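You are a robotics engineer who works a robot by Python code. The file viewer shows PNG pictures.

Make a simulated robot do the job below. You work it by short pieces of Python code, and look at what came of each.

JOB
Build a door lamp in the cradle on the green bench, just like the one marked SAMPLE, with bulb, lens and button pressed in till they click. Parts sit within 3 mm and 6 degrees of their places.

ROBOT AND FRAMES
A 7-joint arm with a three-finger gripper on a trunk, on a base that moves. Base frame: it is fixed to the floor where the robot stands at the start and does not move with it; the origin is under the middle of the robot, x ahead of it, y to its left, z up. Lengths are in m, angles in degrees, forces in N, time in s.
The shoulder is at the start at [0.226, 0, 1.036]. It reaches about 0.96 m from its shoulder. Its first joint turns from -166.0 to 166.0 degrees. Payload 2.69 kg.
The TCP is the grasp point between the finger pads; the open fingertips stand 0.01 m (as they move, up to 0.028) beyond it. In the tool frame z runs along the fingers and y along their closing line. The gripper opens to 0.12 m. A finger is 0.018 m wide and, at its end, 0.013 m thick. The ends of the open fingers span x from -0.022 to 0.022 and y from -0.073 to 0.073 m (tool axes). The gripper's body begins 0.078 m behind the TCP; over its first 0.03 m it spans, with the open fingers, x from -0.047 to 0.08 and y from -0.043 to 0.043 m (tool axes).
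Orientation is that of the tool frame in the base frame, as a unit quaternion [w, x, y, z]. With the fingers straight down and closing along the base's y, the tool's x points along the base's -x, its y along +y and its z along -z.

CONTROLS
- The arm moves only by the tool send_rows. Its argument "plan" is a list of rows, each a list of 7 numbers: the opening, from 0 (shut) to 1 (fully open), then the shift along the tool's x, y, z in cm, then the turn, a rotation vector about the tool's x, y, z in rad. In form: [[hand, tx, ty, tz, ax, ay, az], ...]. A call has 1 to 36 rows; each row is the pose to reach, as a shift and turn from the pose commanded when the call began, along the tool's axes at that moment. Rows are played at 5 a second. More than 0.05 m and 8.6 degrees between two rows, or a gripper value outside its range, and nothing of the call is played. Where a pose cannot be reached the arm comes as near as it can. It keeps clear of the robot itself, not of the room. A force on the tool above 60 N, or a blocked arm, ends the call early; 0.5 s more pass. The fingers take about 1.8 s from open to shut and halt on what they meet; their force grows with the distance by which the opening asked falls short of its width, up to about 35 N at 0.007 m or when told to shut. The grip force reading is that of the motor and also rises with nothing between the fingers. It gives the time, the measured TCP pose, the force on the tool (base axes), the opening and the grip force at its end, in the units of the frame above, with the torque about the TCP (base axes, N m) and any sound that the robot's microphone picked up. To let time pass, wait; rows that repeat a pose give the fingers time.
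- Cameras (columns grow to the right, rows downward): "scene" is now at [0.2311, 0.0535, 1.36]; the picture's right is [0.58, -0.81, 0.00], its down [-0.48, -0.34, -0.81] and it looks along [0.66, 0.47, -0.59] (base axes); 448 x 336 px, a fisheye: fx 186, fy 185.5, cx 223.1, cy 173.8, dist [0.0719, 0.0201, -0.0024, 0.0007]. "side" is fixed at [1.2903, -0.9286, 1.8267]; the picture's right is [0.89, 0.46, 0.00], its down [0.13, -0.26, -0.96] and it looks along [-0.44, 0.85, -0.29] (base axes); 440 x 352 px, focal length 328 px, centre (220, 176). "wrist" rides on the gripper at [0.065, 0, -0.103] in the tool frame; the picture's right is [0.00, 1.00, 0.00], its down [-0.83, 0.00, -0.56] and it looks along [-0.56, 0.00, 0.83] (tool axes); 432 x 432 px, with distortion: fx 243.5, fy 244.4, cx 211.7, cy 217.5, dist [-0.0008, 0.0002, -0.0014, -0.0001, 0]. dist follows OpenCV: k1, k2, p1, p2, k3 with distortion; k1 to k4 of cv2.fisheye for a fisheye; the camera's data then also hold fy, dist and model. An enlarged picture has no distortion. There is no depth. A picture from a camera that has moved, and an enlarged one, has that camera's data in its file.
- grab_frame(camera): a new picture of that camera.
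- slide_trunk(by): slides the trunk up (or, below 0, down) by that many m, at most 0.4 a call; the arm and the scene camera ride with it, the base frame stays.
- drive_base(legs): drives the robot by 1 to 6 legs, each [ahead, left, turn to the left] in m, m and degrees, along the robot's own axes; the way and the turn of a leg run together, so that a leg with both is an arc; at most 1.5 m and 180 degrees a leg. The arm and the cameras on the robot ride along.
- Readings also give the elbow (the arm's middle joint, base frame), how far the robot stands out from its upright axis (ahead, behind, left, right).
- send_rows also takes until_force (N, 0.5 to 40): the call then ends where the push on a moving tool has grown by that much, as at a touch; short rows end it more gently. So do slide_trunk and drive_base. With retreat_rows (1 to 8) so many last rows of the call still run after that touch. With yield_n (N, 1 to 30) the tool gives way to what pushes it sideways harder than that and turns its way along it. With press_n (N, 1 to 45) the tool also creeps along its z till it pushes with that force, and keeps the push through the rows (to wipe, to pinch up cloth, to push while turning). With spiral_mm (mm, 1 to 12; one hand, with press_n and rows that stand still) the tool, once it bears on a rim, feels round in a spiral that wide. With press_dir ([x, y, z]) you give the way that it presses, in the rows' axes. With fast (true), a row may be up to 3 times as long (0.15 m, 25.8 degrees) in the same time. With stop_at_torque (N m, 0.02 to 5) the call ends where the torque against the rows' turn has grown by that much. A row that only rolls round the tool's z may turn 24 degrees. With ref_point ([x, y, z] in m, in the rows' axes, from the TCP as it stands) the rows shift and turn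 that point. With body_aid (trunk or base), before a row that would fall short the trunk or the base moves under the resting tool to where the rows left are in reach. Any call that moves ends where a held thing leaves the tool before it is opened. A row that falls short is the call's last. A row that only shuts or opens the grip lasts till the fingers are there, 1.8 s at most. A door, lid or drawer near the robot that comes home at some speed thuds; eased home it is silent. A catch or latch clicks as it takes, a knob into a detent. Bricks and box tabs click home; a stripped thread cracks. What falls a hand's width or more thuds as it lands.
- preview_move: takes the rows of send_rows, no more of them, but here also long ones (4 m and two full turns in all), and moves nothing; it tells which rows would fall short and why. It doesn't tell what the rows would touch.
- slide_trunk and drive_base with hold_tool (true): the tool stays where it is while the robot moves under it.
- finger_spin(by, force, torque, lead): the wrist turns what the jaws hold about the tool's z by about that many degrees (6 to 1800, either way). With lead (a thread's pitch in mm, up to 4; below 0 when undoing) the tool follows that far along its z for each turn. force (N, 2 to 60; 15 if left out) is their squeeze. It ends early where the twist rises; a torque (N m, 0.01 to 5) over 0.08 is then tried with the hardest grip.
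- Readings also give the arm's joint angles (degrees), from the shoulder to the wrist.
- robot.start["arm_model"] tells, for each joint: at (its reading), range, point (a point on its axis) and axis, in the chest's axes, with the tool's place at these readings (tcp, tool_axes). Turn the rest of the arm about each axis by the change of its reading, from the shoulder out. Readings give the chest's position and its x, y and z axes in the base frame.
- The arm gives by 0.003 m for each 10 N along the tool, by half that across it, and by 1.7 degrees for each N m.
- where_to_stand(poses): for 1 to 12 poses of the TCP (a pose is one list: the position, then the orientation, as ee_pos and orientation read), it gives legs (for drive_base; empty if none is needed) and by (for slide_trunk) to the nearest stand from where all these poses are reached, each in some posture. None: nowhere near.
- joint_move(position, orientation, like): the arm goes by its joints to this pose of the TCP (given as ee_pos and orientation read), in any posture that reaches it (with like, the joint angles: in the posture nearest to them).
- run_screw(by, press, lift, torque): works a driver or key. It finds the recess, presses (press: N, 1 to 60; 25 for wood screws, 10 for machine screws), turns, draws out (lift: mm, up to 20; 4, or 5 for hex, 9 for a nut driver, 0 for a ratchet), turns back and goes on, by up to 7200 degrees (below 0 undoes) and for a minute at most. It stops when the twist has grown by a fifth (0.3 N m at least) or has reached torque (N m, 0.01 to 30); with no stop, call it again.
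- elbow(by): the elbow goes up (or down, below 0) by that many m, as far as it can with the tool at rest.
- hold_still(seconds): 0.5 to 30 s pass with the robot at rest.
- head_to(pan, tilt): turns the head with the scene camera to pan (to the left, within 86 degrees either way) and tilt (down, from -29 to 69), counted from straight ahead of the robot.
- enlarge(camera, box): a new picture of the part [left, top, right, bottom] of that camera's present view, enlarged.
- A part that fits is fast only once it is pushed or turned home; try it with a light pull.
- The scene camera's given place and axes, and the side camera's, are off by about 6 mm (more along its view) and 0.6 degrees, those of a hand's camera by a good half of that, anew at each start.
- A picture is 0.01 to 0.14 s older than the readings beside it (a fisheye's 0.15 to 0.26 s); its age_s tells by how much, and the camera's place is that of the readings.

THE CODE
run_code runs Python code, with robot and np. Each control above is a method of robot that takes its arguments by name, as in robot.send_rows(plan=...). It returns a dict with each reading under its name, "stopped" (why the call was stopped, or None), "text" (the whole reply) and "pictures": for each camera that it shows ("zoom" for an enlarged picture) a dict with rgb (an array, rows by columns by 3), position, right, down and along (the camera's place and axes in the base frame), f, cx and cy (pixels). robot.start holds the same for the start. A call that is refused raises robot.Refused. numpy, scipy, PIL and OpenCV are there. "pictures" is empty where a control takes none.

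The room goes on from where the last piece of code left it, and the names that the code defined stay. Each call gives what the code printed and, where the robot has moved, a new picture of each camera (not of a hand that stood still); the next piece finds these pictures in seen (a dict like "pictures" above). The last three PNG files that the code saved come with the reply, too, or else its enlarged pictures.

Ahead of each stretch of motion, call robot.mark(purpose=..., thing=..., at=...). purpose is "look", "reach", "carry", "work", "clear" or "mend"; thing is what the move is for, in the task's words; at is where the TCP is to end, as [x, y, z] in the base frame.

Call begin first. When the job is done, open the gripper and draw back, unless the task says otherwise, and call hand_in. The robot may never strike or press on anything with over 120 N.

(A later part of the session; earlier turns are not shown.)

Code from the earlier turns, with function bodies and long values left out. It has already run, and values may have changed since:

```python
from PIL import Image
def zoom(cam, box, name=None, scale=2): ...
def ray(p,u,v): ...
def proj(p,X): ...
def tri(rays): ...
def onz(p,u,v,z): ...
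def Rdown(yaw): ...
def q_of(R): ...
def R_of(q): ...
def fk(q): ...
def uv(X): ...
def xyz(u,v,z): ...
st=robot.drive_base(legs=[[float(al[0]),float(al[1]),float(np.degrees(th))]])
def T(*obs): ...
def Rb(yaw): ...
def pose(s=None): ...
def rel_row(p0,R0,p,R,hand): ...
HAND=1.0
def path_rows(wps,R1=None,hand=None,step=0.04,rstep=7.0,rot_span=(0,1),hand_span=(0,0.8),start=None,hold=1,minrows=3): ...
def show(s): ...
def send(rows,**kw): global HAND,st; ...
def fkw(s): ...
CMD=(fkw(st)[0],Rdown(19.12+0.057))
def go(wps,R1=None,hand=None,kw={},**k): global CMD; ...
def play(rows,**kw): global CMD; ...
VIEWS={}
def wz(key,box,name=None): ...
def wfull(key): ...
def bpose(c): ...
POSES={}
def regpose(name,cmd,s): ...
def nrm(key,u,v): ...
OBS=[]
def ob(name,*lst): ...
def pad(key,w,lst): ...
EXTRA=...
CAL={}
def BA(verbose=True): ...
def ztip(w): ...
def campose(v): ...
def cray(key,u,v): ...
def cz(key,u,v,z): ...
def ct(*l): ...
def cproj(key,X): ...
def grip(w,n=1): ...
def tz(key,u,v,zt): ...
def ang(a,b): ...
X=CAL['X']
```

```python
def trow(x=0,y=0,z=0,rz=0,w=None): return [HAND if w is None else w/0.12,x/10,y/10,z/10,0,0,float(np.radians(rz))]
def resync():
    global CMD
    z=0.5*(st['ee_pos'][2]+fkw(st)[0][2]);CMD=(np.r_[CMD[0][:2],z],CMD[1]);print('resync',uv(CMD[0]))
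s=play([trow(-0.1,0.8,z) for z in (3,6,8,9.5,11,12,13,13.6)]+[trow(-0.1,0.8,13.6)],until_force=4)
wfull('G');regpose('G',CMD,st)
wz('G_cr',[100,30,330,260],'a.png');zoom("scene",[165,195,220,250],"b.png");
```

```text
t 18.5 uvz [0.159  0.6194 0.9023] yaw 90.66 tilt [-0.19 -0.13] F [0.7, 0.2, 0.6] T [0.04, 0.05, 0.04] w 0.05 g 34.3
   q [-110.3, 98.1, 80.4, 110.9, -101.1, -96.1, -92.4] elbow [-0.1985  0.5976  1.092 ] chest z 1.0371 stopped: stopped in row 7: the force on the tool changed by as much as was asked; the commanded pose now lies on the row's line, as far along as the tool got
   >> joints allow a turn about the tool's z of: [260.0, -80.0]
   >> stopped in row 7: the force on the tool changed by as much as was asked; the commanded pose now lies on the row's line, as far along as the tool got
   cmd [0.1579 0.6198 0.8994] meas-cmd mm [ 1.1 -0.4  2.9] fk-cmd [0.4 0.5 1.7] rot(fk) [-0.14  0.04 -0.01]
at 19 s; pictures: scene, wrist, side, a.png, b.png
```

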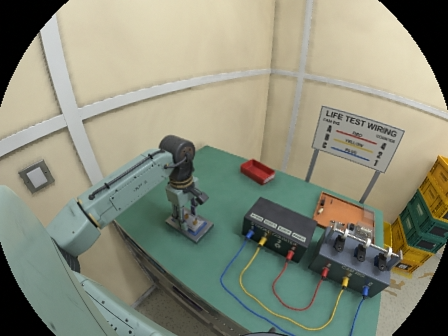

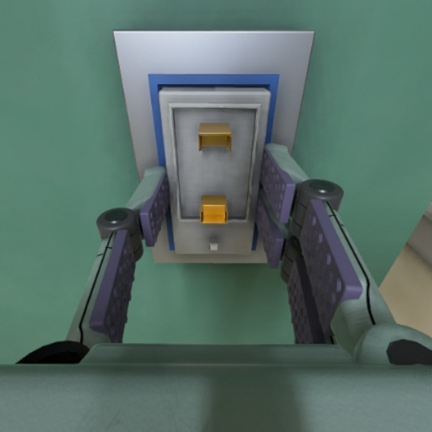

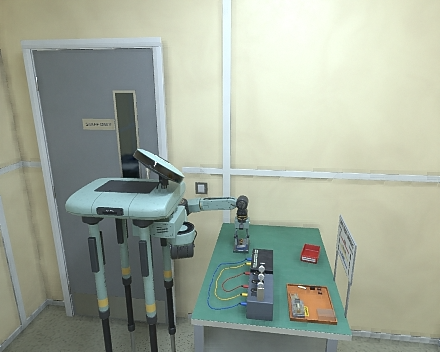

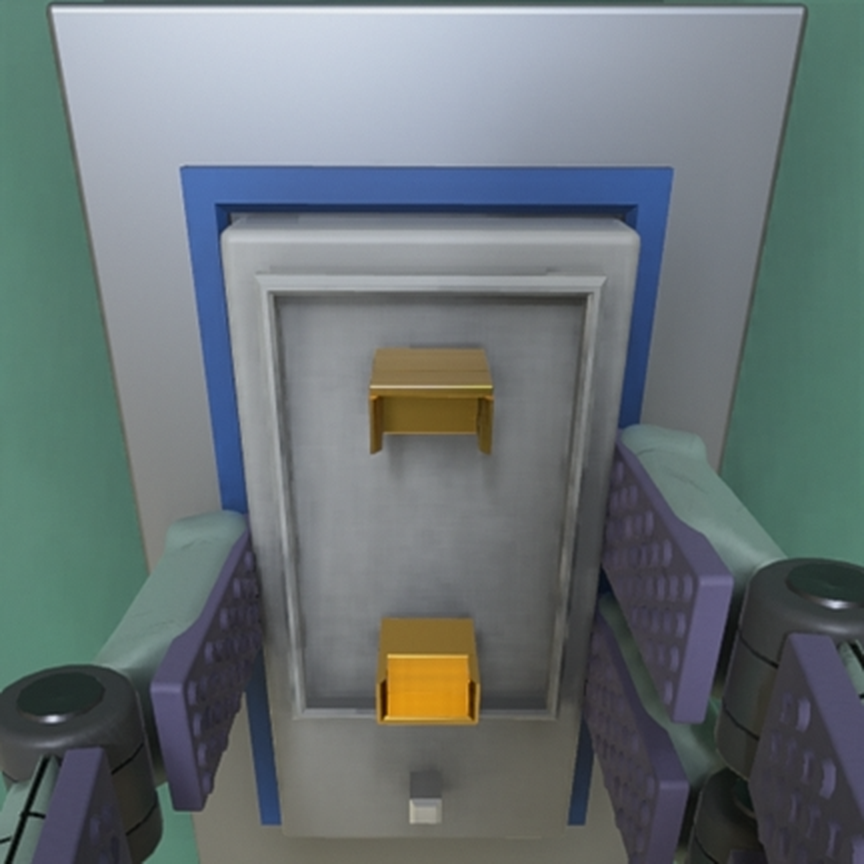

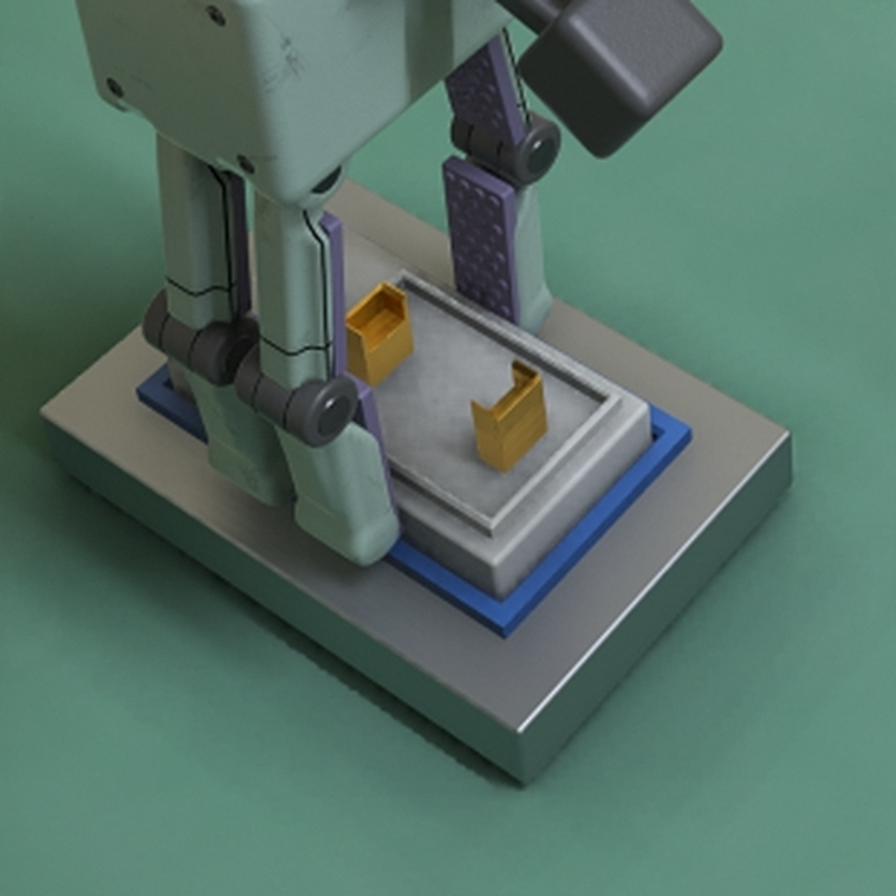

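```python
CMD=(np.r_[CMD[0][:2],0.9011],CMD[1]);regpose('G',CMD,st)
ob('cr_a',('G_cr',180,166));ob('cr_b',('G_cr',673,169));ob('cr_c',('G_cr',215,204));ob('cr_d',('G_cr',638,206))
ob('rw1',('A_refl',736,324),('B_refl',545,161));ob('rw2',('A_refl',599,672),('B_refl',377,409),('C_refl',708,784));ob('rw3',('A_refl',85,516),('B_refl',54,202),('C_refl',154,400))
ob('rb3',('C_refl',95,395),('A_refl',86,494))
BA(False);X=CAL['X']
wc=np.mean([X[k] for k in X if k[0]=='w'],0);ax=np.mean([X['w2'+k]-X['w1'+k] for k in 'abcd'],0);print(wc,np.linalg.norm(ax),ang([0,0],ax));ax/=np.linalg.norm(ax);ay=np.cross([0,0,1],ax)
for k in ['rw1','rw2','rw3','rb3']+[k for k in X if k[0]=='w']: print(k,X[k],((X[k]-wc)@ax*1000).round(1),((X[k]-wc)@ay*1000).round(1))
# housing local features
hc=np.mean([X[k] for k in('hc1ta','hc1tb','hc2ta','hc2tb')],0);hx=X['hc2a']+X['hc2b']-X['hc1a']-X['hc1b'];hx[2]=0;hx/=np.linalg.norm(hx);hy=np.cross([0,0,1],hx)
for k in X:
    if k[0]=='h': print(k,((X[k]-hc)@hx*1000).round(1),((X[k]-hc)@hy*1000).round(1),((X[k][2]-0.8551)*1000).round(1))
```

```text
tc [ 0.0623 -0.0014 -0.0999] +- [0.0004 0.0003 0.0008] drot [-0.2247 -0.0172 -0.0757] +- [0.1163 0.1281 0.0998] rms 0.4384582475496951
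zt {'A': 0.02, 'B': 0.0262, 'C': 0.0269, 'Z': 0.0099} [0.0459 0.0004 0.0019]
A [-0.07  0.22  0.05] [-0.01  0.02 -0.03]
B [ 0.05 -0.   -0.09] [ 0.01 -0.03  0.  ]
C [ 0.   -0.2   0.06] [-0.02 -0.01  0.  ]
E [-0.25 -0.   -0.01] [-0.02 -0.    0.01]
F [ 0.12 -0.   -0.04] [ 0.01 -0.   -0.  ]
G [0.12 0.   0.05] [ 0.    0.   -0.01]
Z [ 0.02 -0.02 -0.03] [0.01 0.01 0.02]
[0.4324 0.1777 0.8563] 0.03820492598472078 99.51215668694755
rw1 [0.4113 0.2024 0.8668] 27.9 16.7
rw2 [0.4444 0.208  0.8666] 27.9 -16.8
rw3 [0.4536 0.1532 0.8667] -27.7 -16.9
rb3 [0.4536 0.1534 0.854 ] -27.5 -16.9
w1a [0.4289 0.1534 0.8563] -23.4 7.5
w1b [0.4275 0.1619 0.8563] -14.8 7.4
w1c [0.4422 0.1643 0.8563] -14.8 -7.4
w1d [0.4437 0.1558 0.8563] -23.4 -7.5
w2a [0.4226 0.191  0.8563] 14.8 7.5
w2b [0.4212 0.1996 0.8563] 23.4 7.5
w2c [0.4359 0.202  0.8563] 23.4 -7.5
w2d [0.4374 0.1935 0.8563] 14.8 -7.5
hc1a -22.8 -6.8 13.4
hc1b -22.8 7.0 13.6
hc1ta -22.9 -6.8 30.3
hc1tb -22.6 6.8 29.4
hc1tc -15.6 -6.7 31.2
hc1td -15.5 6.8 30.9
hc2a 15.5 -6.8 13.6
hc2b 15.5 6.9 13.6
hc2sa 15.4 -5.6 24.3
hc2sb 15.6 5.5 23.9
hc2ta 22.7 -6.9 29.8
hc2tb 22.8 6.8 29.8
hpega 49.4 -2.7 20.5
hpegb 49.6 1.8 20.1
hpegc 44.5 -2.7 13.4
hr1 -30.9 -19.8 17.3
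hr2 -30.7 20.1 16.9
at 19 s; pictures: none, as the robot has not moved
```

```python
zf=0.8551
# bulb
e=[cz('A_bulb',*p,zf+0.005) for p in [(436,381),(481,430),(249,546),(290,594)]]
print(np.array(e),np.linalg.norm(e[0]-e[1]),np.linalg.norm(e[2]-e[3]));a=(e[0]+e[1])/2;b=(e[2]+e[3])/2;print((a+b)/2,np.linalg.norm(a-b),ang(a,b))
# button
for A_,Z_ in [((748,615),(663,482)),((822,641),(711,483)),((757,745),(701,519)),((686,720),(657,519))]:
    print('button top',ct(('A_hous',*A_),('Z_tray',*Z_)))
print('button bottom',[cz('A_hous',*p,zf) for p in [(733,571),(807,597),(671,677)]])
print('lens',[cz('A_lens',*p,zf) for p in [(268,96),(691,260)]],[cz('A_lens',*p,0.8785) for p in [(158,153),(619,326),(106,722)]])
print('sample lens',ct(('A_sample',25,421),('Z_tray',84,455)),ct(('A_sample',527,657),('Z_tray',308,455)))
print('sample button',ct(('A_sample',604,584),('Z_tray',327,405)),ct(('A_sample',691,627),('Z_tray',375,405)))
print('sample bulb',ct(('A_sample',243,308),('Z_tray',157,390)),ct(('A_sample',432,406),('Z_tray',242,390)))
print('sample refl',ct(('A_sample',120,390),('Z_tray',103,407)),ct(('A_sample',511,584),('Z_tray',286,407)))
```

```text
[[0.4566 0.2534 0.8601]
 [0.46   0.2643 0.8601]
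 [0.4916 0.2426 0.8601]
 [0.4959 0.2533 0.8601]] 0.011396838572214562 0.011479333331905149
[0.476  0.2534 0.8601] 0.037138022187402496 -17.090657204468307
button top (array([0.5144, 0.2469, 0.8682]), [0.0015, 0.0015])
button top (array([0.5128, 0.2609, 0.8692]), [0.0001, 0.0001])
button top (array([0.5341, 0.2627, 0.8688]), [0.0002, 0.0002])
button top (array([0.5351, 0.2489, 0.8684]), [0.0007, 0.0007])
button bottom [array([0.5136, 0.2479, 0.8551]), array([0.5124, 0.2614, 0.8551]), array([0.5352, 0.2491, 0.8551])]
lens [array([0.5207, 0.0408, 0.8551]), array([0.5183, 0.0867, 0.8551])] [array([0.5216, 0.04  , 0.8785]), array([0.5189, 0.0859, 0.8785]), array([0.5892, 0.0439, 0.8785])]
sample lens (array([0.4654, 0.0481, 0.8923]), [0.0, 0.0]) (array([0.4642, 0.1165, 0.8927]), [0.0001, 0.0001])
sample button (array([0.4525, 0.1224, 0.8835]), [0.0001, 0.0001]) (array([0.4521, 0.1364, 0.8839]), [0.0006, 0.0006])
sample bulb (array([0.442 , 0.0693, 0.8864]), [0.0003, 0.0003]) (array([0.4418, 0.0947, 0.8864]), [0.0005, 0.0005])
sample refl (array([0.4591, 0.0542, 0.8797]), [0.0001, 0.0001]) (array([0.4587, 0.1106, 0.8799]), [0.0004, 0.0004])
at 19 s; pictures: none, as the robot has not moved
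```

```python
robot.mark(purpose="clear",thing="lamp housing",at=list(map(float,xyz(0.158,0.62,0.95))))
grip(0.064)
wfull('G_open');wz('G_hous',[125,80,305,260])
wall=wc-ay*0.0163;print(wall)
robot.mark(purpose="reach",thing="reflector",at=list(map(float,xyz(wall[0],wall[1],0.884))))
wp=[xyz(0.159,0.619,0.945),xyz(0.18,0.60,0.99),xyz(0.27,0.53,1.02),xyz(0.40,0.38,1.02),xyz(0.445,0.23,0.98),xyz(wall[0],wall[1],0.925)]
rows=path_rows(wp,Rb(-80.5),hand=0.018/0.12,start=CMD,rot_span=(0.07,0.95),hand_span=(0.2,0.8),rstep=8.2);print(len(rows),robot.preview_move(plan=rows)['text'])
play(rows)
wfull('H');regpose('H',CMD,st)
wz('H_refl',[100,50,280,230],'a.png');zoom("side",[275,255,335,315],"b.png");
```

```text
t 19.3 uvz [0.1586 0.6201 0.9024] yaw 90.66 tilt [-0.19 -0.13] F [-0.1, 0.5, 0.5] T [0.0, 0.01, -0.02] w 0.0638 g 0.0
   q [-110.4, 98.1, 80.2, 111.0, -101.2, -96.2, -92.5] elbow [-0.2008  0.5974  1.0941] chest z 1.0371 stopped: None
   >> mean force: [0.36, -0.01, -0.07]
   >> joints allow a turn about the tool's z of: [260.0, -80.0]
   cmd [0.1579 0.6198 0.9011] meas-cmd mm [0.7 0.3 1.3] fk-cmd [-0.1 -0.   1.2] rot(fk) [-0.07  0.06 -0.08]
[0.4485 0.1804 0.8563]
28 every row is in reach
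t 25.3 uvz [0.4487 0.1794 0.9263] yaw -80.38 tilt [-0.09 -0.07] F [-0.3, -0.3, 0.1] T [-0.01, -0.01, 0.02] w 0.0181 g 0.0
   q [-36.3, 99.0, 81.2, 85.9, -98.6, -99.3, 29.5] elbow [0.1979 0.4327 1.0962] chest z 1.0368 stopped: None
   >> joints allow a turn about the tool's z of: [140.0, -210.0]
   cmd [0.4485 0.1804 0.925 ] meas-cmd mm [ 0.2 -1.   1.3] fk-cmd [-0.2 -0.   0.5] rot(fk) [ 0.11 -0.08 -0.07]
at 25 s; pictures: scene, wrist, side, a.png, b.png
```

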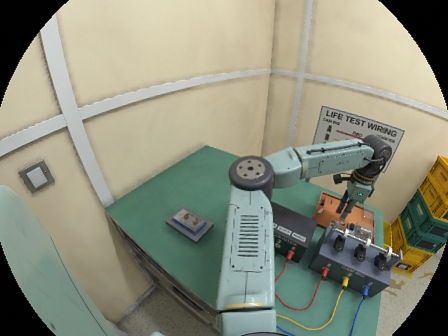

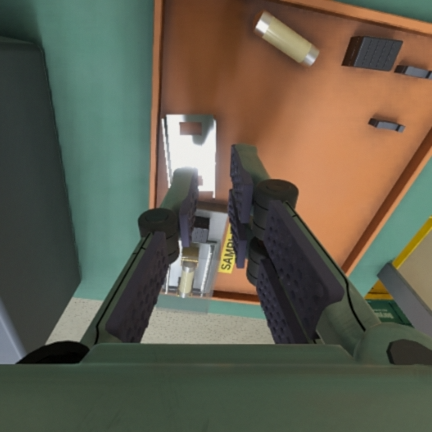

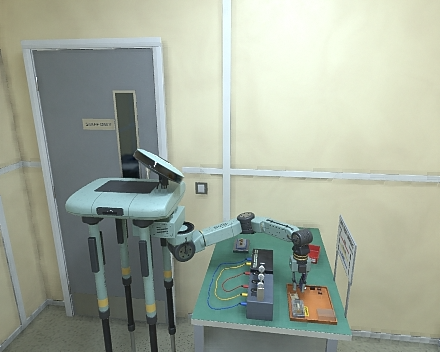

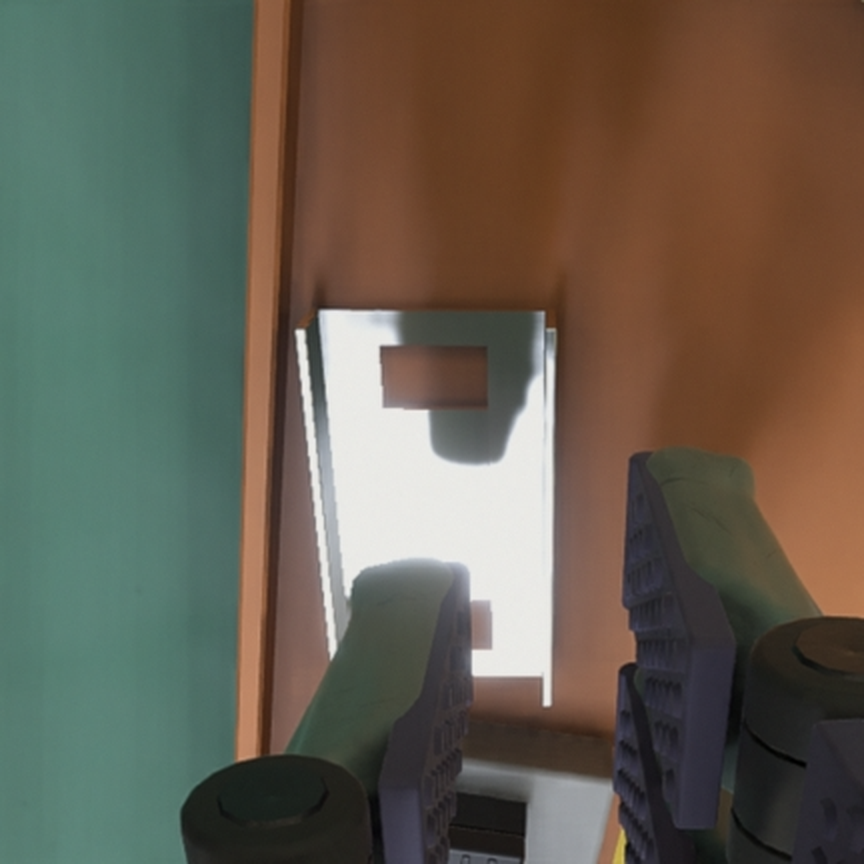

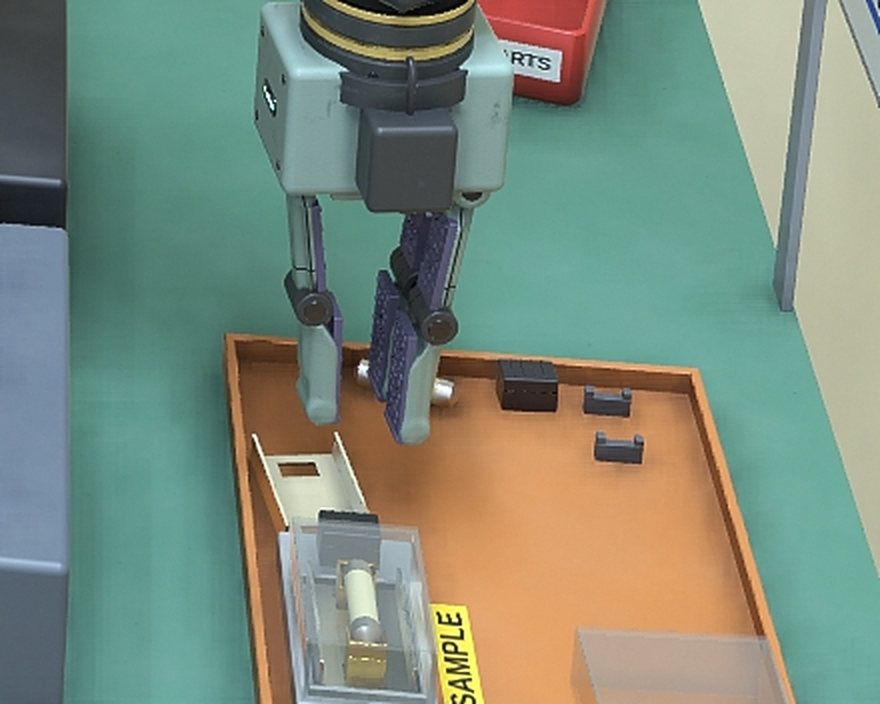

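```python
wz('H_bulb',[240,0,330,90],'a.png');wz('H_but',[325,5,415,95],'b.png')
ob('w2b',('H_refl',380,346));ob('w2c',('H_refl',487,347));ob('w2d',('H_refl',488,408));ob('w2a',('H_refl',384,407));ob('w1c',('H_refl',491,601));ob('w1d',('H_refl',492,650))
ob('rw1',('H_refl',295,329));ob('rw2',('H_refl',557,329));ob('rw3',('H_refl',552,707))
pad('H_refl',0.018,[((630,456),.022,1,0),((623,602),.004,1,0),((619,668),-.004,1,0),((613,790),-.022,1,0),((469,567),.009,-1,0),((473,698),-.009,-1,0)])
BA(False);X=CAL['X']
wc=np.mean([X[k] for k in X if k[0]=='w'],0);ax=np.mean([X['w2'+k]-X['w1'+k] for k in 'abcd'],0);ax/=np.linalg.norm(ax);ay=np.cross([0,0,1],ax)
wall=wc-ay*0.0163
def intool(v,P): p,R=CAL['ps'].get(v,POSES[v]);return R.inv().apply(np.array(P)-p)*1000
print(wall,intool('H',wall),X['s1'],ztip(0.018),ztip(0.001))
```

```text
tc [ 0.0621 -0.0014 -0.0994] +- [0.0003 0.0003 0.0008] drot [-0.2727 -0.0187 -0.0976] +- [0.1095 0.1194 0.0958] rms 0.43546088302031605
zt {'A': 0.0199, 'B': 0.026, 'C': 0.0267, 'H': 0.0282, 'Z': 0.0099} [0.0456 0.0002 0.002 ]
A [-0.09  0.26  0.04] [-0.01  0.02 -0.02]
B [ 0.12  0.01 -0.08] [ 0.01 -0.04  0.01]
C [ 0.14 -0.17  0.04] [-0.01 -0.01  0.01]
E [-0.26 -0.02 -0.01] [-0.02  0.    0.01]
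F [ 0.12  0.   -0.04] [ 0.01 -0.   -0.  ]
G [0.12 0.02 0.05] [ 0.    0.   -0.01]
H [-0.16 -0.09  0.06] [ 0.01 -0.01 -0.01]
Z [-0.01 -0.01 -0.06] [0.   0.03 0.01]
[0.4488 0.1806 0.8557] [ 0.4814  0.7164 69.7749] [0.4721 0.1244 0.8546] 0.026463491413640437 0.02346823066713725
at 25 s; pictures: a.png, b.png
```

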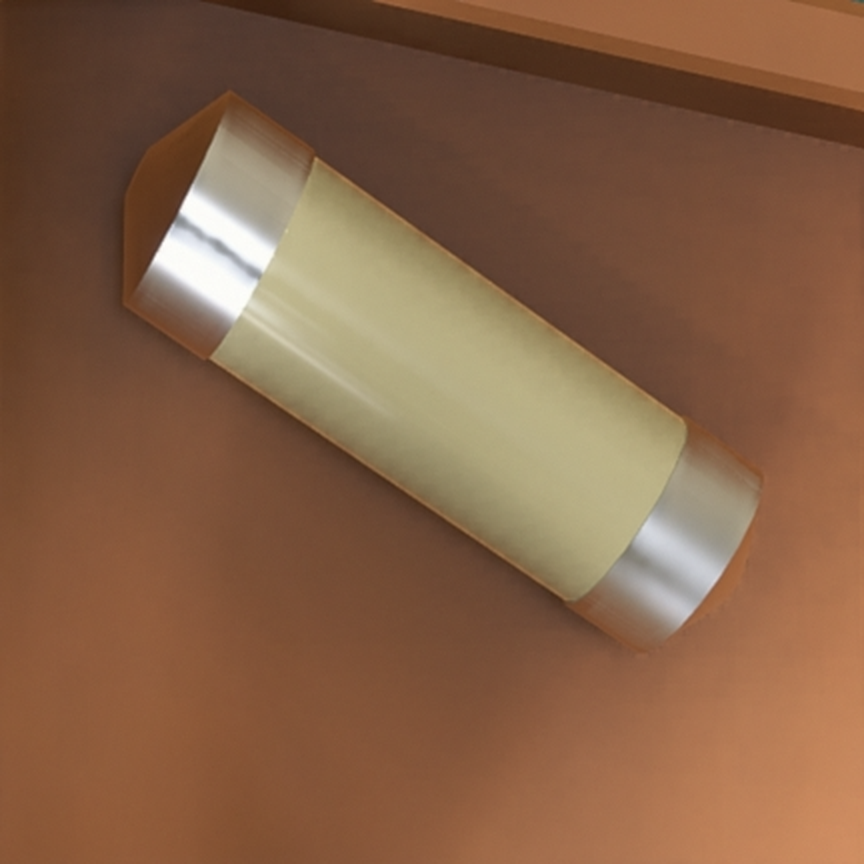

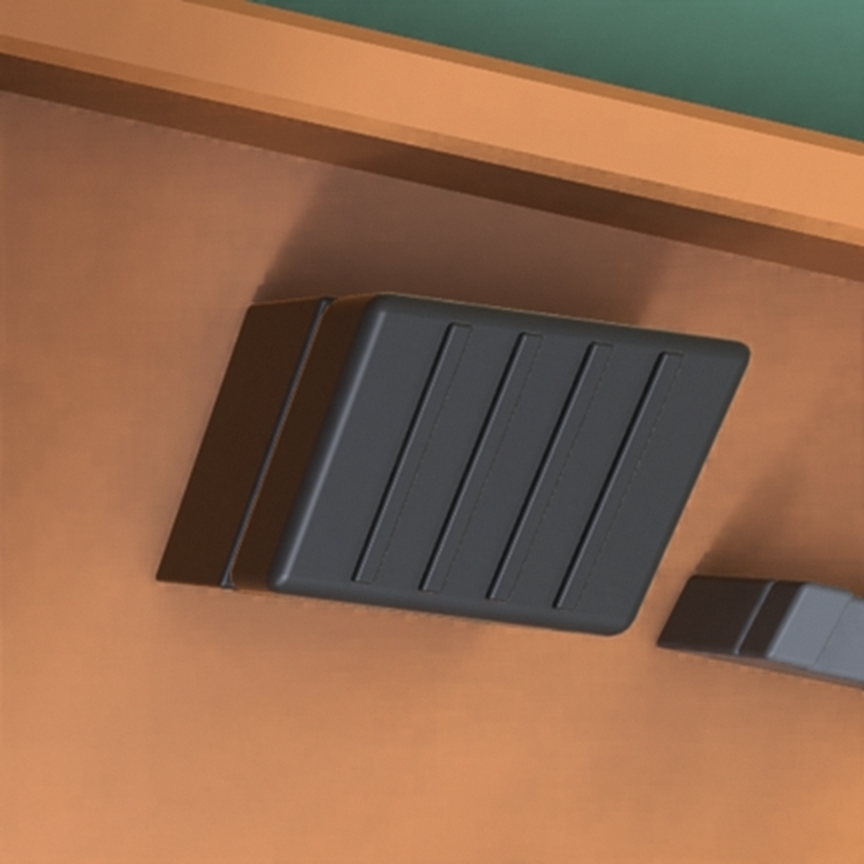

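```python
play([trow(0.5,0.8,z,w=w) for z,w in ((6,.018),(18,.013),(29,.013),(36,.013),(38.8,.013),(38.8,.013))])
wfull('I0');regpose('I0',CMD,st);wz('I0_refl',[110,90,290,270],'a.png')
if st['stopped'] is None and abs(st['ft_force'][2])<3:
    grip(0.0)
wfull('I');regpose('I',CMD,st);wz('I_refl',[110,90,290,270],'b.png');zoom("side",[280,270,320,310],"c.png");
```

```text
t 26.6 uvz [0.4502 0.1807 0.888 ] yaw -80.38 tilt [-0.09 -0.07] F [0.6, 0.3, 0.3] T [-0.02, 0.0, -0.02] w 0.013 g 0.0
   q [-36.8, 96.1, 84.0, 87.6, -96.0, -96.2, 29.2] elbow [0.1989 0.4401 1.0824] chest z 1.0389 stopped: None
   >> joints allow a turn about the tool's z of: [140.0, -210.0]
   cmd [0.4492 0.181  0.8862] meas-cmd mm [ 1.  -0.3  1.8] fk-cmd [-0.  -0.7 -1.3] rot(fk) [ 0.09 -0.07  0.07]
t 27.6 uvz [0.4501 0.1809 0.8881] yaw -80.38 tilt [-0.09 -0.07] F [1.1, 0.4, -0.3] T [0.02, -0.03, 0.0] w 0.0018 g 30.3
   q [-36.8, 96.1, 84.0, 87.6, -96.0, -96.2, 29.2] elbow [0.1989 0.4401 1.0824] chest z 1.0389 stopped: None
   >> mean force: [-0.13, 0.03, -0.14]
   >> joints allow a turn about the tool's z of: [140.0, -210.0]
   cmd [0.4492 0.181  0.8862] meas-cmd mm [ 0.9 -0.2  1.9] fk-cmd [-0.  -0.7 -1.3] rot(fk) [ 0.09 -0.07  0.07]
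at 28 s; pictures: scene, wrist, side, a.png, b.png, c.png
```

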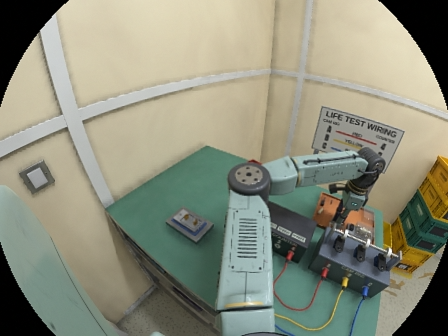

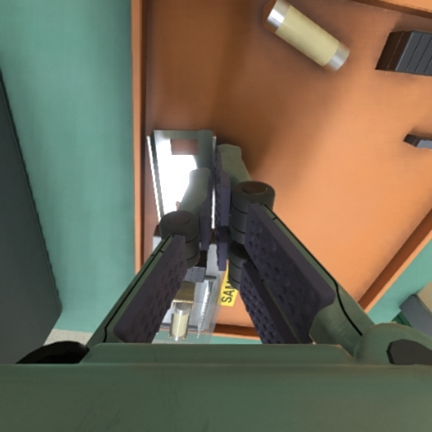

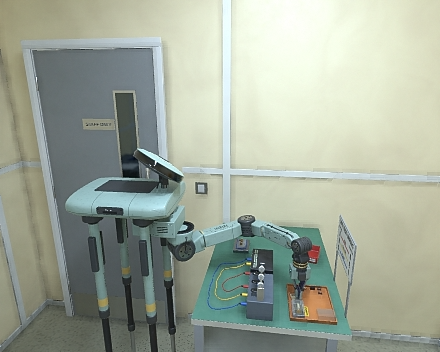

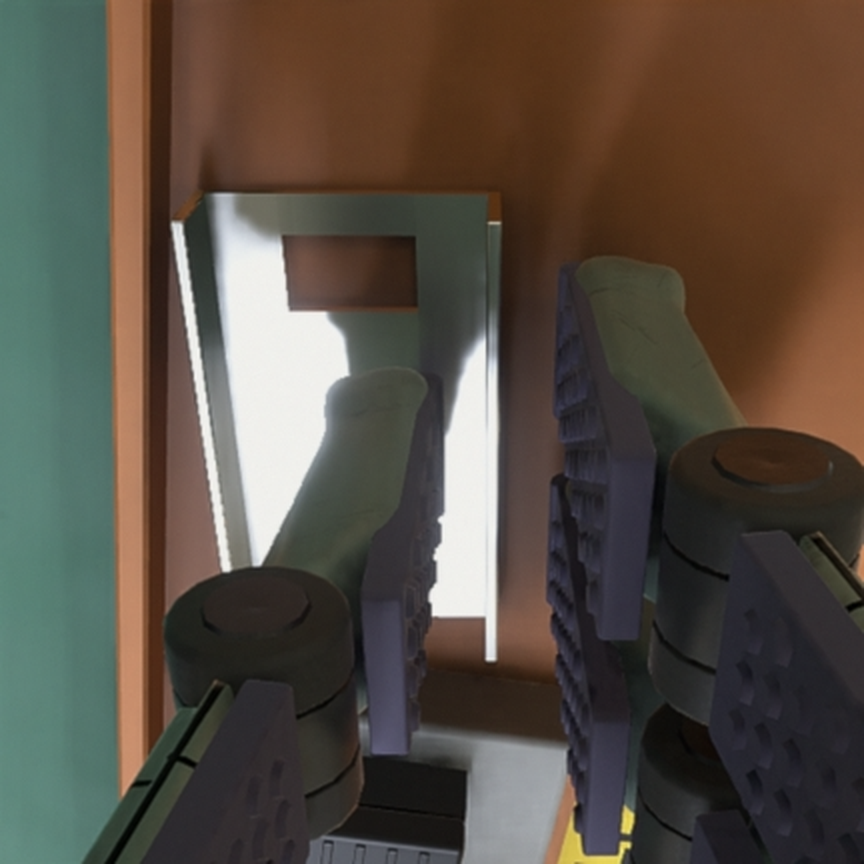

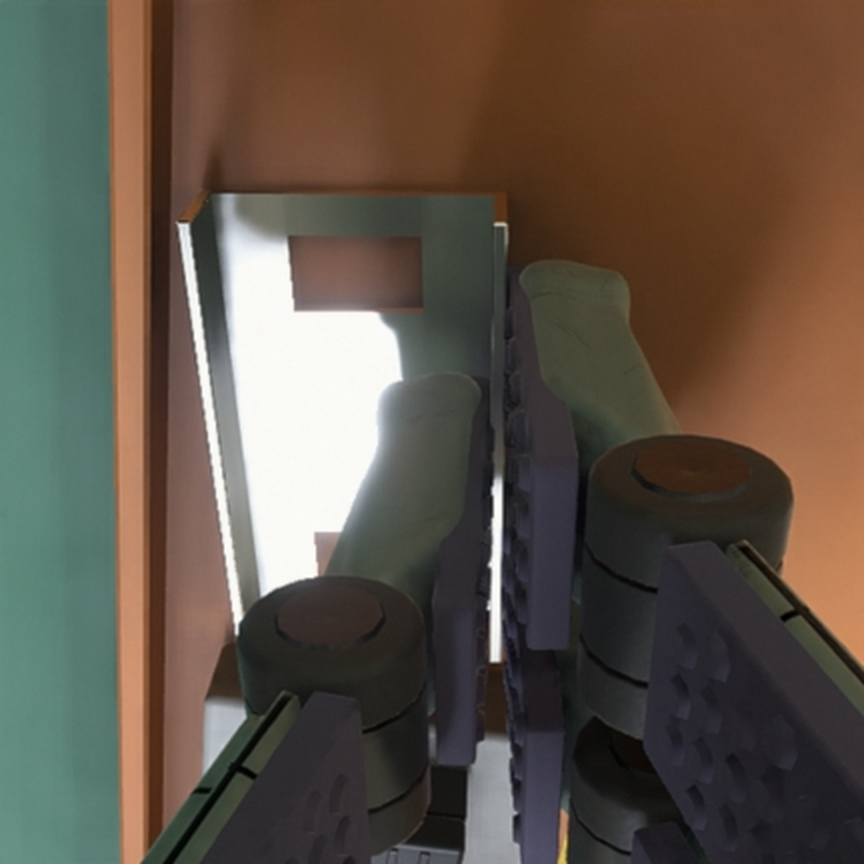

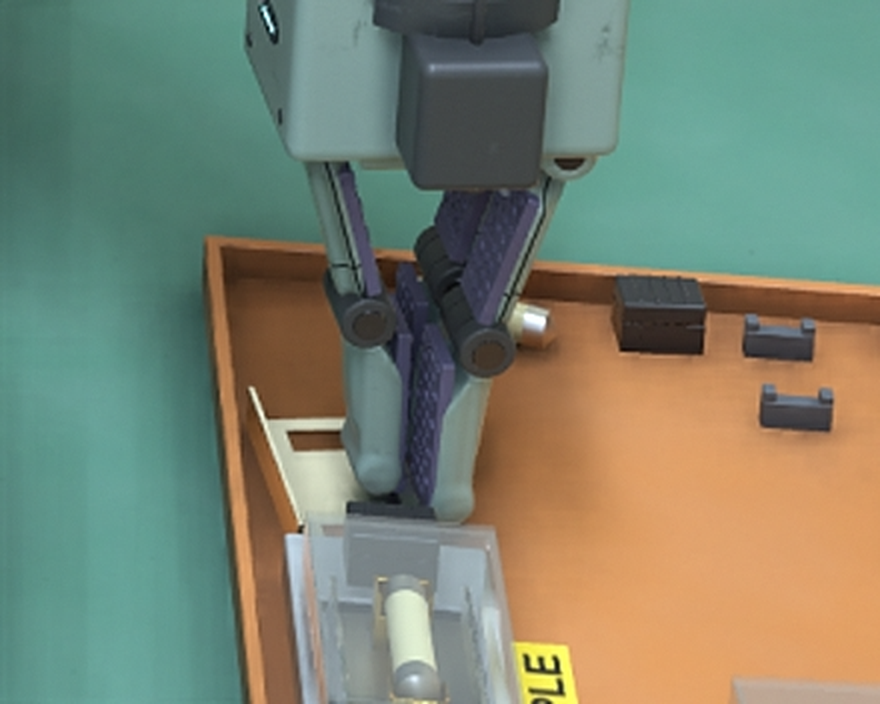

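```python
wz('I_bulb',[250,0,360,110])
ob('w2b',('I0_refl',281,235));ob('w2c',('I0_refl',416,236));ob('w2d',('I0_refl',418,311));ob('w2a',('I0_refl',288,310))
ob('rw1',('I0_refl',170,221));ob('rw2',('I0_refl',502,222));ob('rw3',('I0_refl',497,661))
BA(False);X=CAL['X']
zw=intool('I0',X['w2b'])[2]/1000;print('zw',zw)
wn=np.array([tz('I_refl',*p,zw) for p in [(288,236),(423,237),(424,312),(294,311)]]);print(wn*1000,wn.mean(0)*1000)
Image.fromarray(VIEWS['G_hous']['rgb']).resize((864,864),Image.LANCZOS).save('c.png')
cl=np.array([cz('G_cr',*p,0.8679+0.0135) for p in [(375,349),(487,350),(381,618),(474,619)]]);print(cl)
c1=cl[:2].mean(0);c2=cl[2:].mean(0);hx=(c2-c1)/np.linalg.norm(c2-c1);print(np.linalg.norm(c2-c1),ang(c1,c2))
HC=c1+hx*0.0228;print('clip centre',HC)
tgt=HC+np.array([0.0162,0.0002,0])
robot.mark(purpose="carry",thing="reflector",at=list(map(float,xyz(tgt[0],tgt[1],0.9135))))
p=uv(CMD[0])
wp=[xyz(p[0]+0.001,p[1]+0.002,0.925),xyz(0.44,0.24,0.985),xyz(0.39,0.39,1.02),xyz(0.27,0.53,1.02),xyz(0.19,0.597,0.99),xyz(tgt[0],tgt[1],0.952)]
rows=path_rows(wp,Rb(-89.4),start=CMD,rot_span=(0.1,0.9));print(len(rows),robot.preview_move(plan=rows)['text'])
play(rows)
wfull('J');regpose('J',CMD,st)
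wz('J_refl',[100,30,290,220],'a.png');zoom("scene",[165,185,220,240],"b.png");
```

```text
tc [ 0.062  -0.0014 -0.0994] +- [0.0003 0.0003 0.0008] drot [-0.2586 -0.0077 -0.0969] +- [0.1072 0.1172 0.0954] rms 0.434726739763378
zt {'A': 0.0198, 'B': 0.026, 'C': 0.0266, 'H': 0.0282, 'Z': 0.0099} [0.0456 0.0002 0.0019]
A [-0.14  0.3   0.11] [-0.02  0.02 -0.02]
B [ 0.14  0.07 -0.11] [ 0.01 -0.04  0.01]
C [ 0.17 -0.17 -0.1 ] [-0.01 -0.02  0.01]
E [-0.25 -0.02 -0.01] [-0.02 -0.    0.01]
F [ 0.12  0.   -0.04] [ 0.01 -0.   -0.  ]
G [0.12 0.01 0.05] [ 0.    0.   -0.01]
H [-0.2   0.2  -0.06] [ 0.01  0.01 -0.  ]
I0 [ 0.04 -0.41  0.24] [ 0.   -0.01 -0.01]
Z [-0.02 -0.01 -0.06] [0.   0.04 0.01]
zw 0.03116977339589584
[[ 23.9268 -23.513   31.1698]
 [ 23.887   -8.5414  31.1698]
 [ 15.323   -8.655   31.1698]
 [ 15.3703 -23.6044  31.1698]] [ 19.6268 -16.0784  31.1698]
[[0.1656 0.5852 0.8814]
 [0.1516 0.5852 0.8814]
 [0.1652 0.6234 0.8814]
 [0.1514 0.6234 0.8814]]
0.03822190085355801 90.51065023082339
clip centre [0.1584 0.608  0.8814]
22 every row is in reach
t 32.5 uvz [0.1754 0.6084 0.9538] yaw -89.25 tilt [0.03 0.16] F [0.1, 0.2, -0.5] T [0.04, 0.01, 0.01] w 0.0018 g 30.8
   q [-107.4, 102.8, 76.3, 108.1, -106.4, -98.7, 85.8] elbow [-0.1813  0.5946  1.1291] chest z 1.0365 stopped: None
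   >> joints allow a turn about the tool's z of: [80.0, -80.0]
   cmd [0.1746 0.6082 0.952 ] meas-cmd mm [0.8 0.2 1.8] fk-cmd [ 0.7 -0.   0.5] rot(fk) [ 0.02  0.2  -0.2 ]
at 33 s; pictures: scene, wrist, side, c.png, a.png, b.png
```

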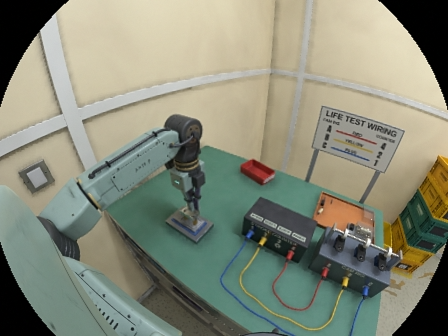

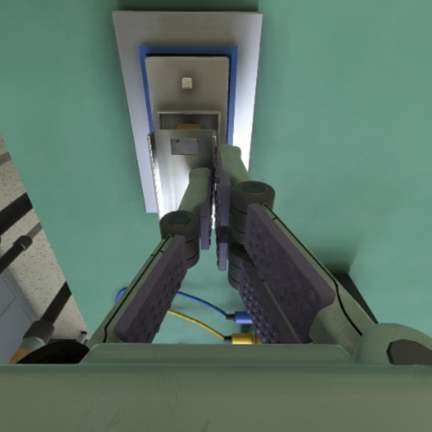

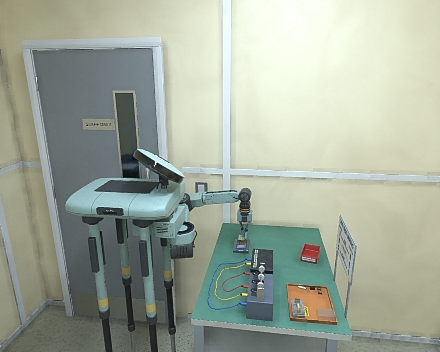

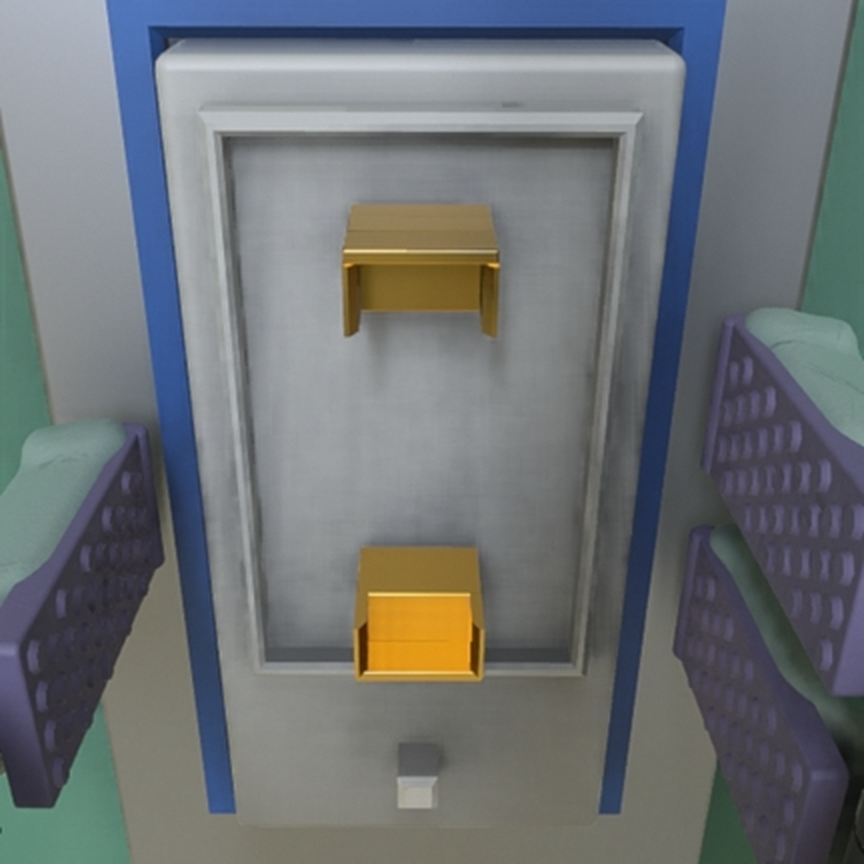

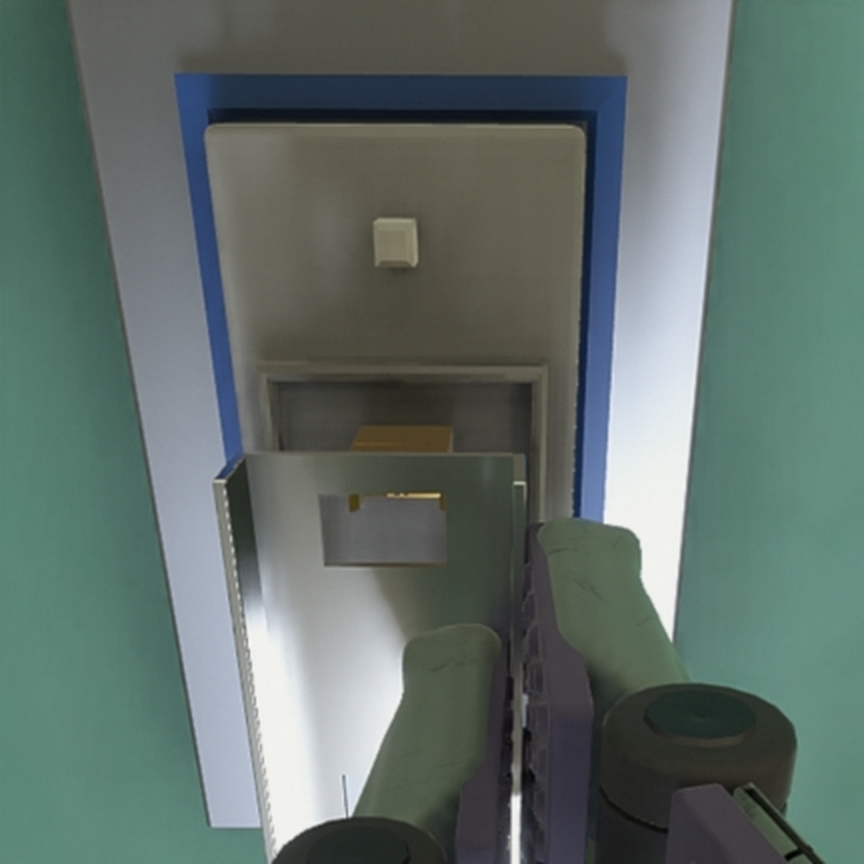

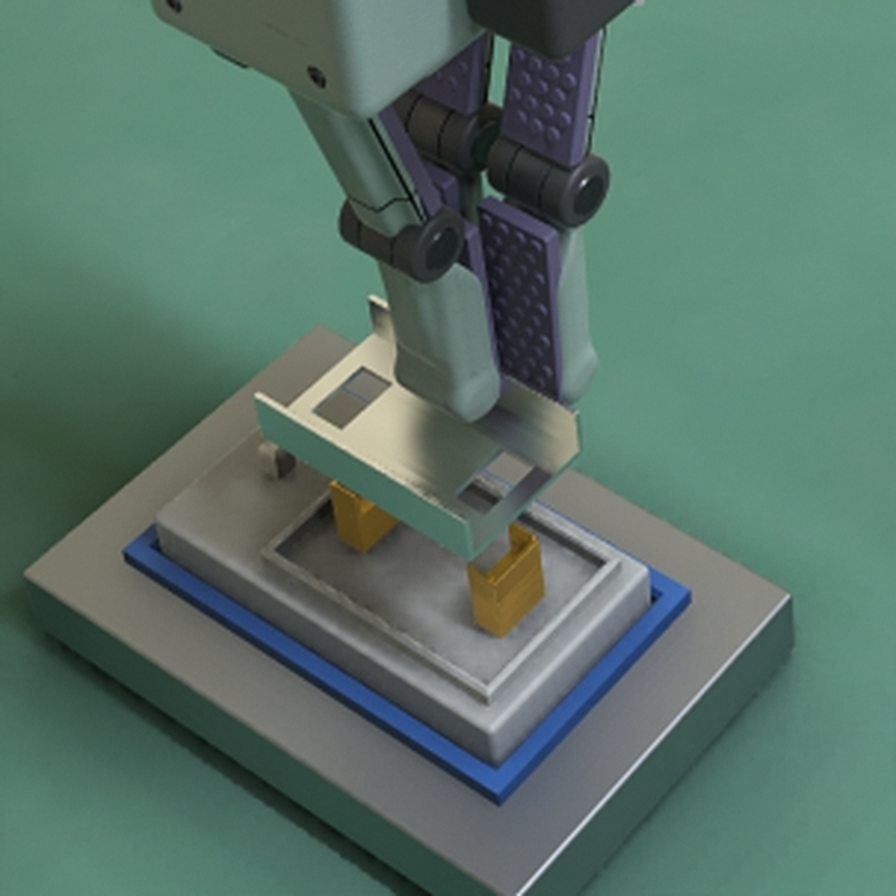

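```python
VIEWS['G2_hous']=VIEWS['G_hous'];regpose('G2',VIEWS['G_hous']['cmd'],VIEWS['G_hous']['st'])
ob('cr_c',('G2_hous',149,25));ob('cr_d',('G2_hous',687,28))
ob('cr_g',('G2_hous',209,814),('J_refl',628,76));ob('cr_h',('G2_hous',621,814),('J_refl',174,73))
ob('k2ta',('G2_hous',360,682),('J_refl',445,492));ob('k2tb',('G2_hous',483,682),('J_refl',349,491))
ob('k2tc',('G2_hous',354,627),('J_refl',445,511));ob('k2td',('G2_hous',485,628),('J_refl',350,511))
ob('kpega',('G2_hous',402,808),('J_refl',412,230));ob('kpegb',('G2_hous',433,808),('J_refl',378,230))
ob('kpegc',('G2_hous',402,790),('J_refl',412,261));ob('kpegd',('G2_hous',433,790),('J_refl',379,261))
BA(False);X=CAL['X']
for k in X:
    if k[0]=='k' or k[:2]=='cr': print(k,X[k],intool('J',X[k]))
for z in (0.8805,0.8815): print('clip base',[intool('J',cz('J_refl',*p,z)) for p in [(360,426),(453,427)]])
print('rim',[intool('J',cz('J_refl',*p,0.885)) for p in [(259,371),(548,372)]])
wn=np.array([tz('J_refl',*p,zw) for p in [(318,493),(446,494),(447,565),(324,564)]]);print(wn*1000,wn.mean(0)*1000)
wz('J_w',[150,105,230,185],'a.png');
```

```text
tc [ 0.062  -0.0014 -0.0994] +- [0.0003 0.0003 0.0008] drot [-0.2637 -0.0076 -0.0974] +- [0.1064 0.113  0.0938] rms 0.42318239822370496
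zt {'A': 0.0198, 'B': 0.026, 'C': 0.0266, 'H': 0.0282, 'Z': 0.0099} [0.0456 0.0002 0.0019]
A [-0.14  0.3   0.1 ] [-0.02  0.02 -0.02]
B [ 0.14  0.07 -0.11] [ 0.01 -0.04  0.01]
C [ 0.17 -0.17 -0.09] [-0.01 -0.02  0.01]
E [-0.19  0.05 -0.02] [-0.02 -0.01  0.01]
F [ 0.19  0.08 -0.05] [ 0.01 -0.01 -0.01]
G [0.19 0.09 0.04] [ 0.01 -0.   -0.01]
G2 [-0.2  -0.22  0.01] [-0.01  0.01  0.01]
H [-0.19  0.2  -0.06] [ 0.01  0.01 -0.  ]
I0 [ 0.04 -0.41  0.24] [ 0.   -0.01 -0.01]
J [ 0.   -0.    0.01] [-0.   -0.   -0.01]
Z [-0.02 -0.01 -0.07] [0.   0.04 0.01]
cr_a [0.1901 0.5667 0.8699] [-41.9056  14.6151  82.5695]
cr_b [0.1289 0.566  0.8699] [-41.7785 -46.5919  82.5683]
cr_c [0.1862 0.5707 0.8699] [-37.8612  10.7976  82.5782]
cr_d [0.1327 0.5701 0.8699] [-37.7507 -42.7258  82.5773]
cr_e [0.1849 0.572  0.8667] [-36.5286   9.4929  85.7412]
cr_f [0.134  0.5713 0.8667] [-36.56   -41.4162  85.7385]
cr_g [0.1887 0.6737 0.8707] [65.1515 14.6179 81.9828]
cr_h [0.1278 0.673  0.8705] [ 65.2172 -46.3748  82.1983]
k2ta [0.1648 0.6271 0.9025] [18.9254 -9.9235 50.0516]
k2tb [0.152  0.627  0.9024] [ 18.9564 -22.6754  50.1291]
k2tc [0.1652 0.6232 0.8982] [15.0061 -9.5837 54.4004]
k2td [0.1517 0.6231 0.8983] [ 15.0104 -23.0917  54.2888]
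kpega [0.1603 0.6566 0.8884] [ 48.394  -13.9957  64.2157]
kpegb [0.1562 0.6565 0.8885] [ 48.3727 -18.1653  64.1611]
kpegc [0.1603 0.6531 0.889 ] [ 44.895  -14.0624  63.5983]
kpegd [0.1562 0.653  0.8891] [ 44.8753 -18.1506  63.5469]
clip base [array([ 22.2019, -23.2839,  72.0731]), array([22.1236, -9.4723, 72.0732])]
clip base [array([ 22.4342, -23.1562,  71.0736]), array([22.3563, -9.4251, 71.0738])]
rim [array([ 30.6098, -36.4241,  67.5915]), array([30.6656,  4.3023, 67.5926])]
[[ 24.1732 -23.4946  31.1698]
 [ 24.1276  -8.5338  31.1698]
 [ 15.5922  -8.6403  31.1698]
 [ 15.6458 -23.5465  31.1698]] [ 19.8847 -16.0538  31.1698]
at 33 s; pictures: a.png
```

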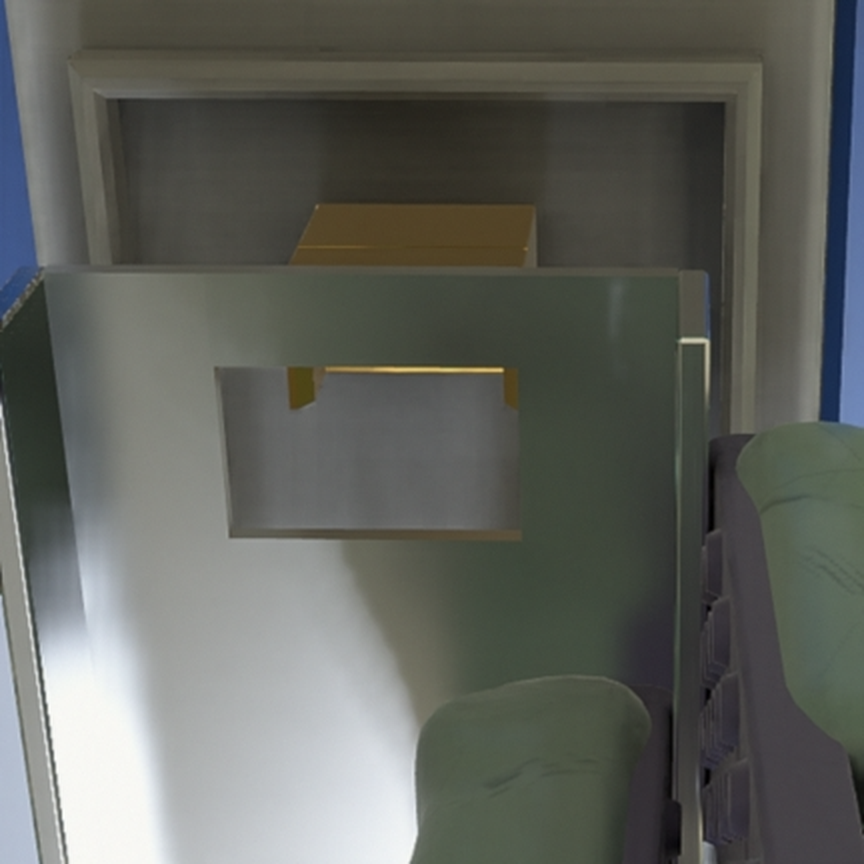

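```python
OBS[:]=[o for o in OBS if o[0] not in('k2ta','k2tb')]
print([tz('I_refl',*p,0.0207)*1000 for p in [(178,222),(509,224)]],[tz('J_refl',*p,0.0207)*1000 for p in [(213,480),(526,482)]])
play([trow(-1.1,-0.25,z) for z in (4,11,17,20,20)])
wfull('K');regpose('K',CMD,st)
wz('K_w',[140,105,240,205],'a.png');zoom("scene",[172,200,212,240],"b.png");wz('K_all',[100,30,290,220],'c.png');
```

```text
[array([ 28.3378, -32.7581,  20.7   ]), array([28.2953,  0.7913, 20.7   ])] [array([ 28.5345, -32.8148,  20.7   ]), array([28.4808,  0.6279, 20.7   ])]
t 33.6 uvz [0.1754 0.606  0.9338] yaw -89.25 tilt [-0.07  0.09] F [-0.1, -0.1, 0.3] T [0.03, -0.01, 0.01] w 0.0018 g 30.5
   q [-107.6, 101.1, 77.8, 109.6, -104.5, -97.6, 85.2] elbow [-0.1799  0.5961  1.1153] chest z 1.0365 stopped: None
   >> joints allow a turn about the tool's z of: [80.0, -100.0]
   cmd [0.1744 0.6071 0.932 ] meas-cmd mm [ 1.  -1.1  1.8] fk-cmd [ 0.4 -0.5  1. ] rot(fk) [ 0.07  0.17 -0.14]
at 34 s; pictures: scene, wrist, side, a.png, b.png, c.png
```

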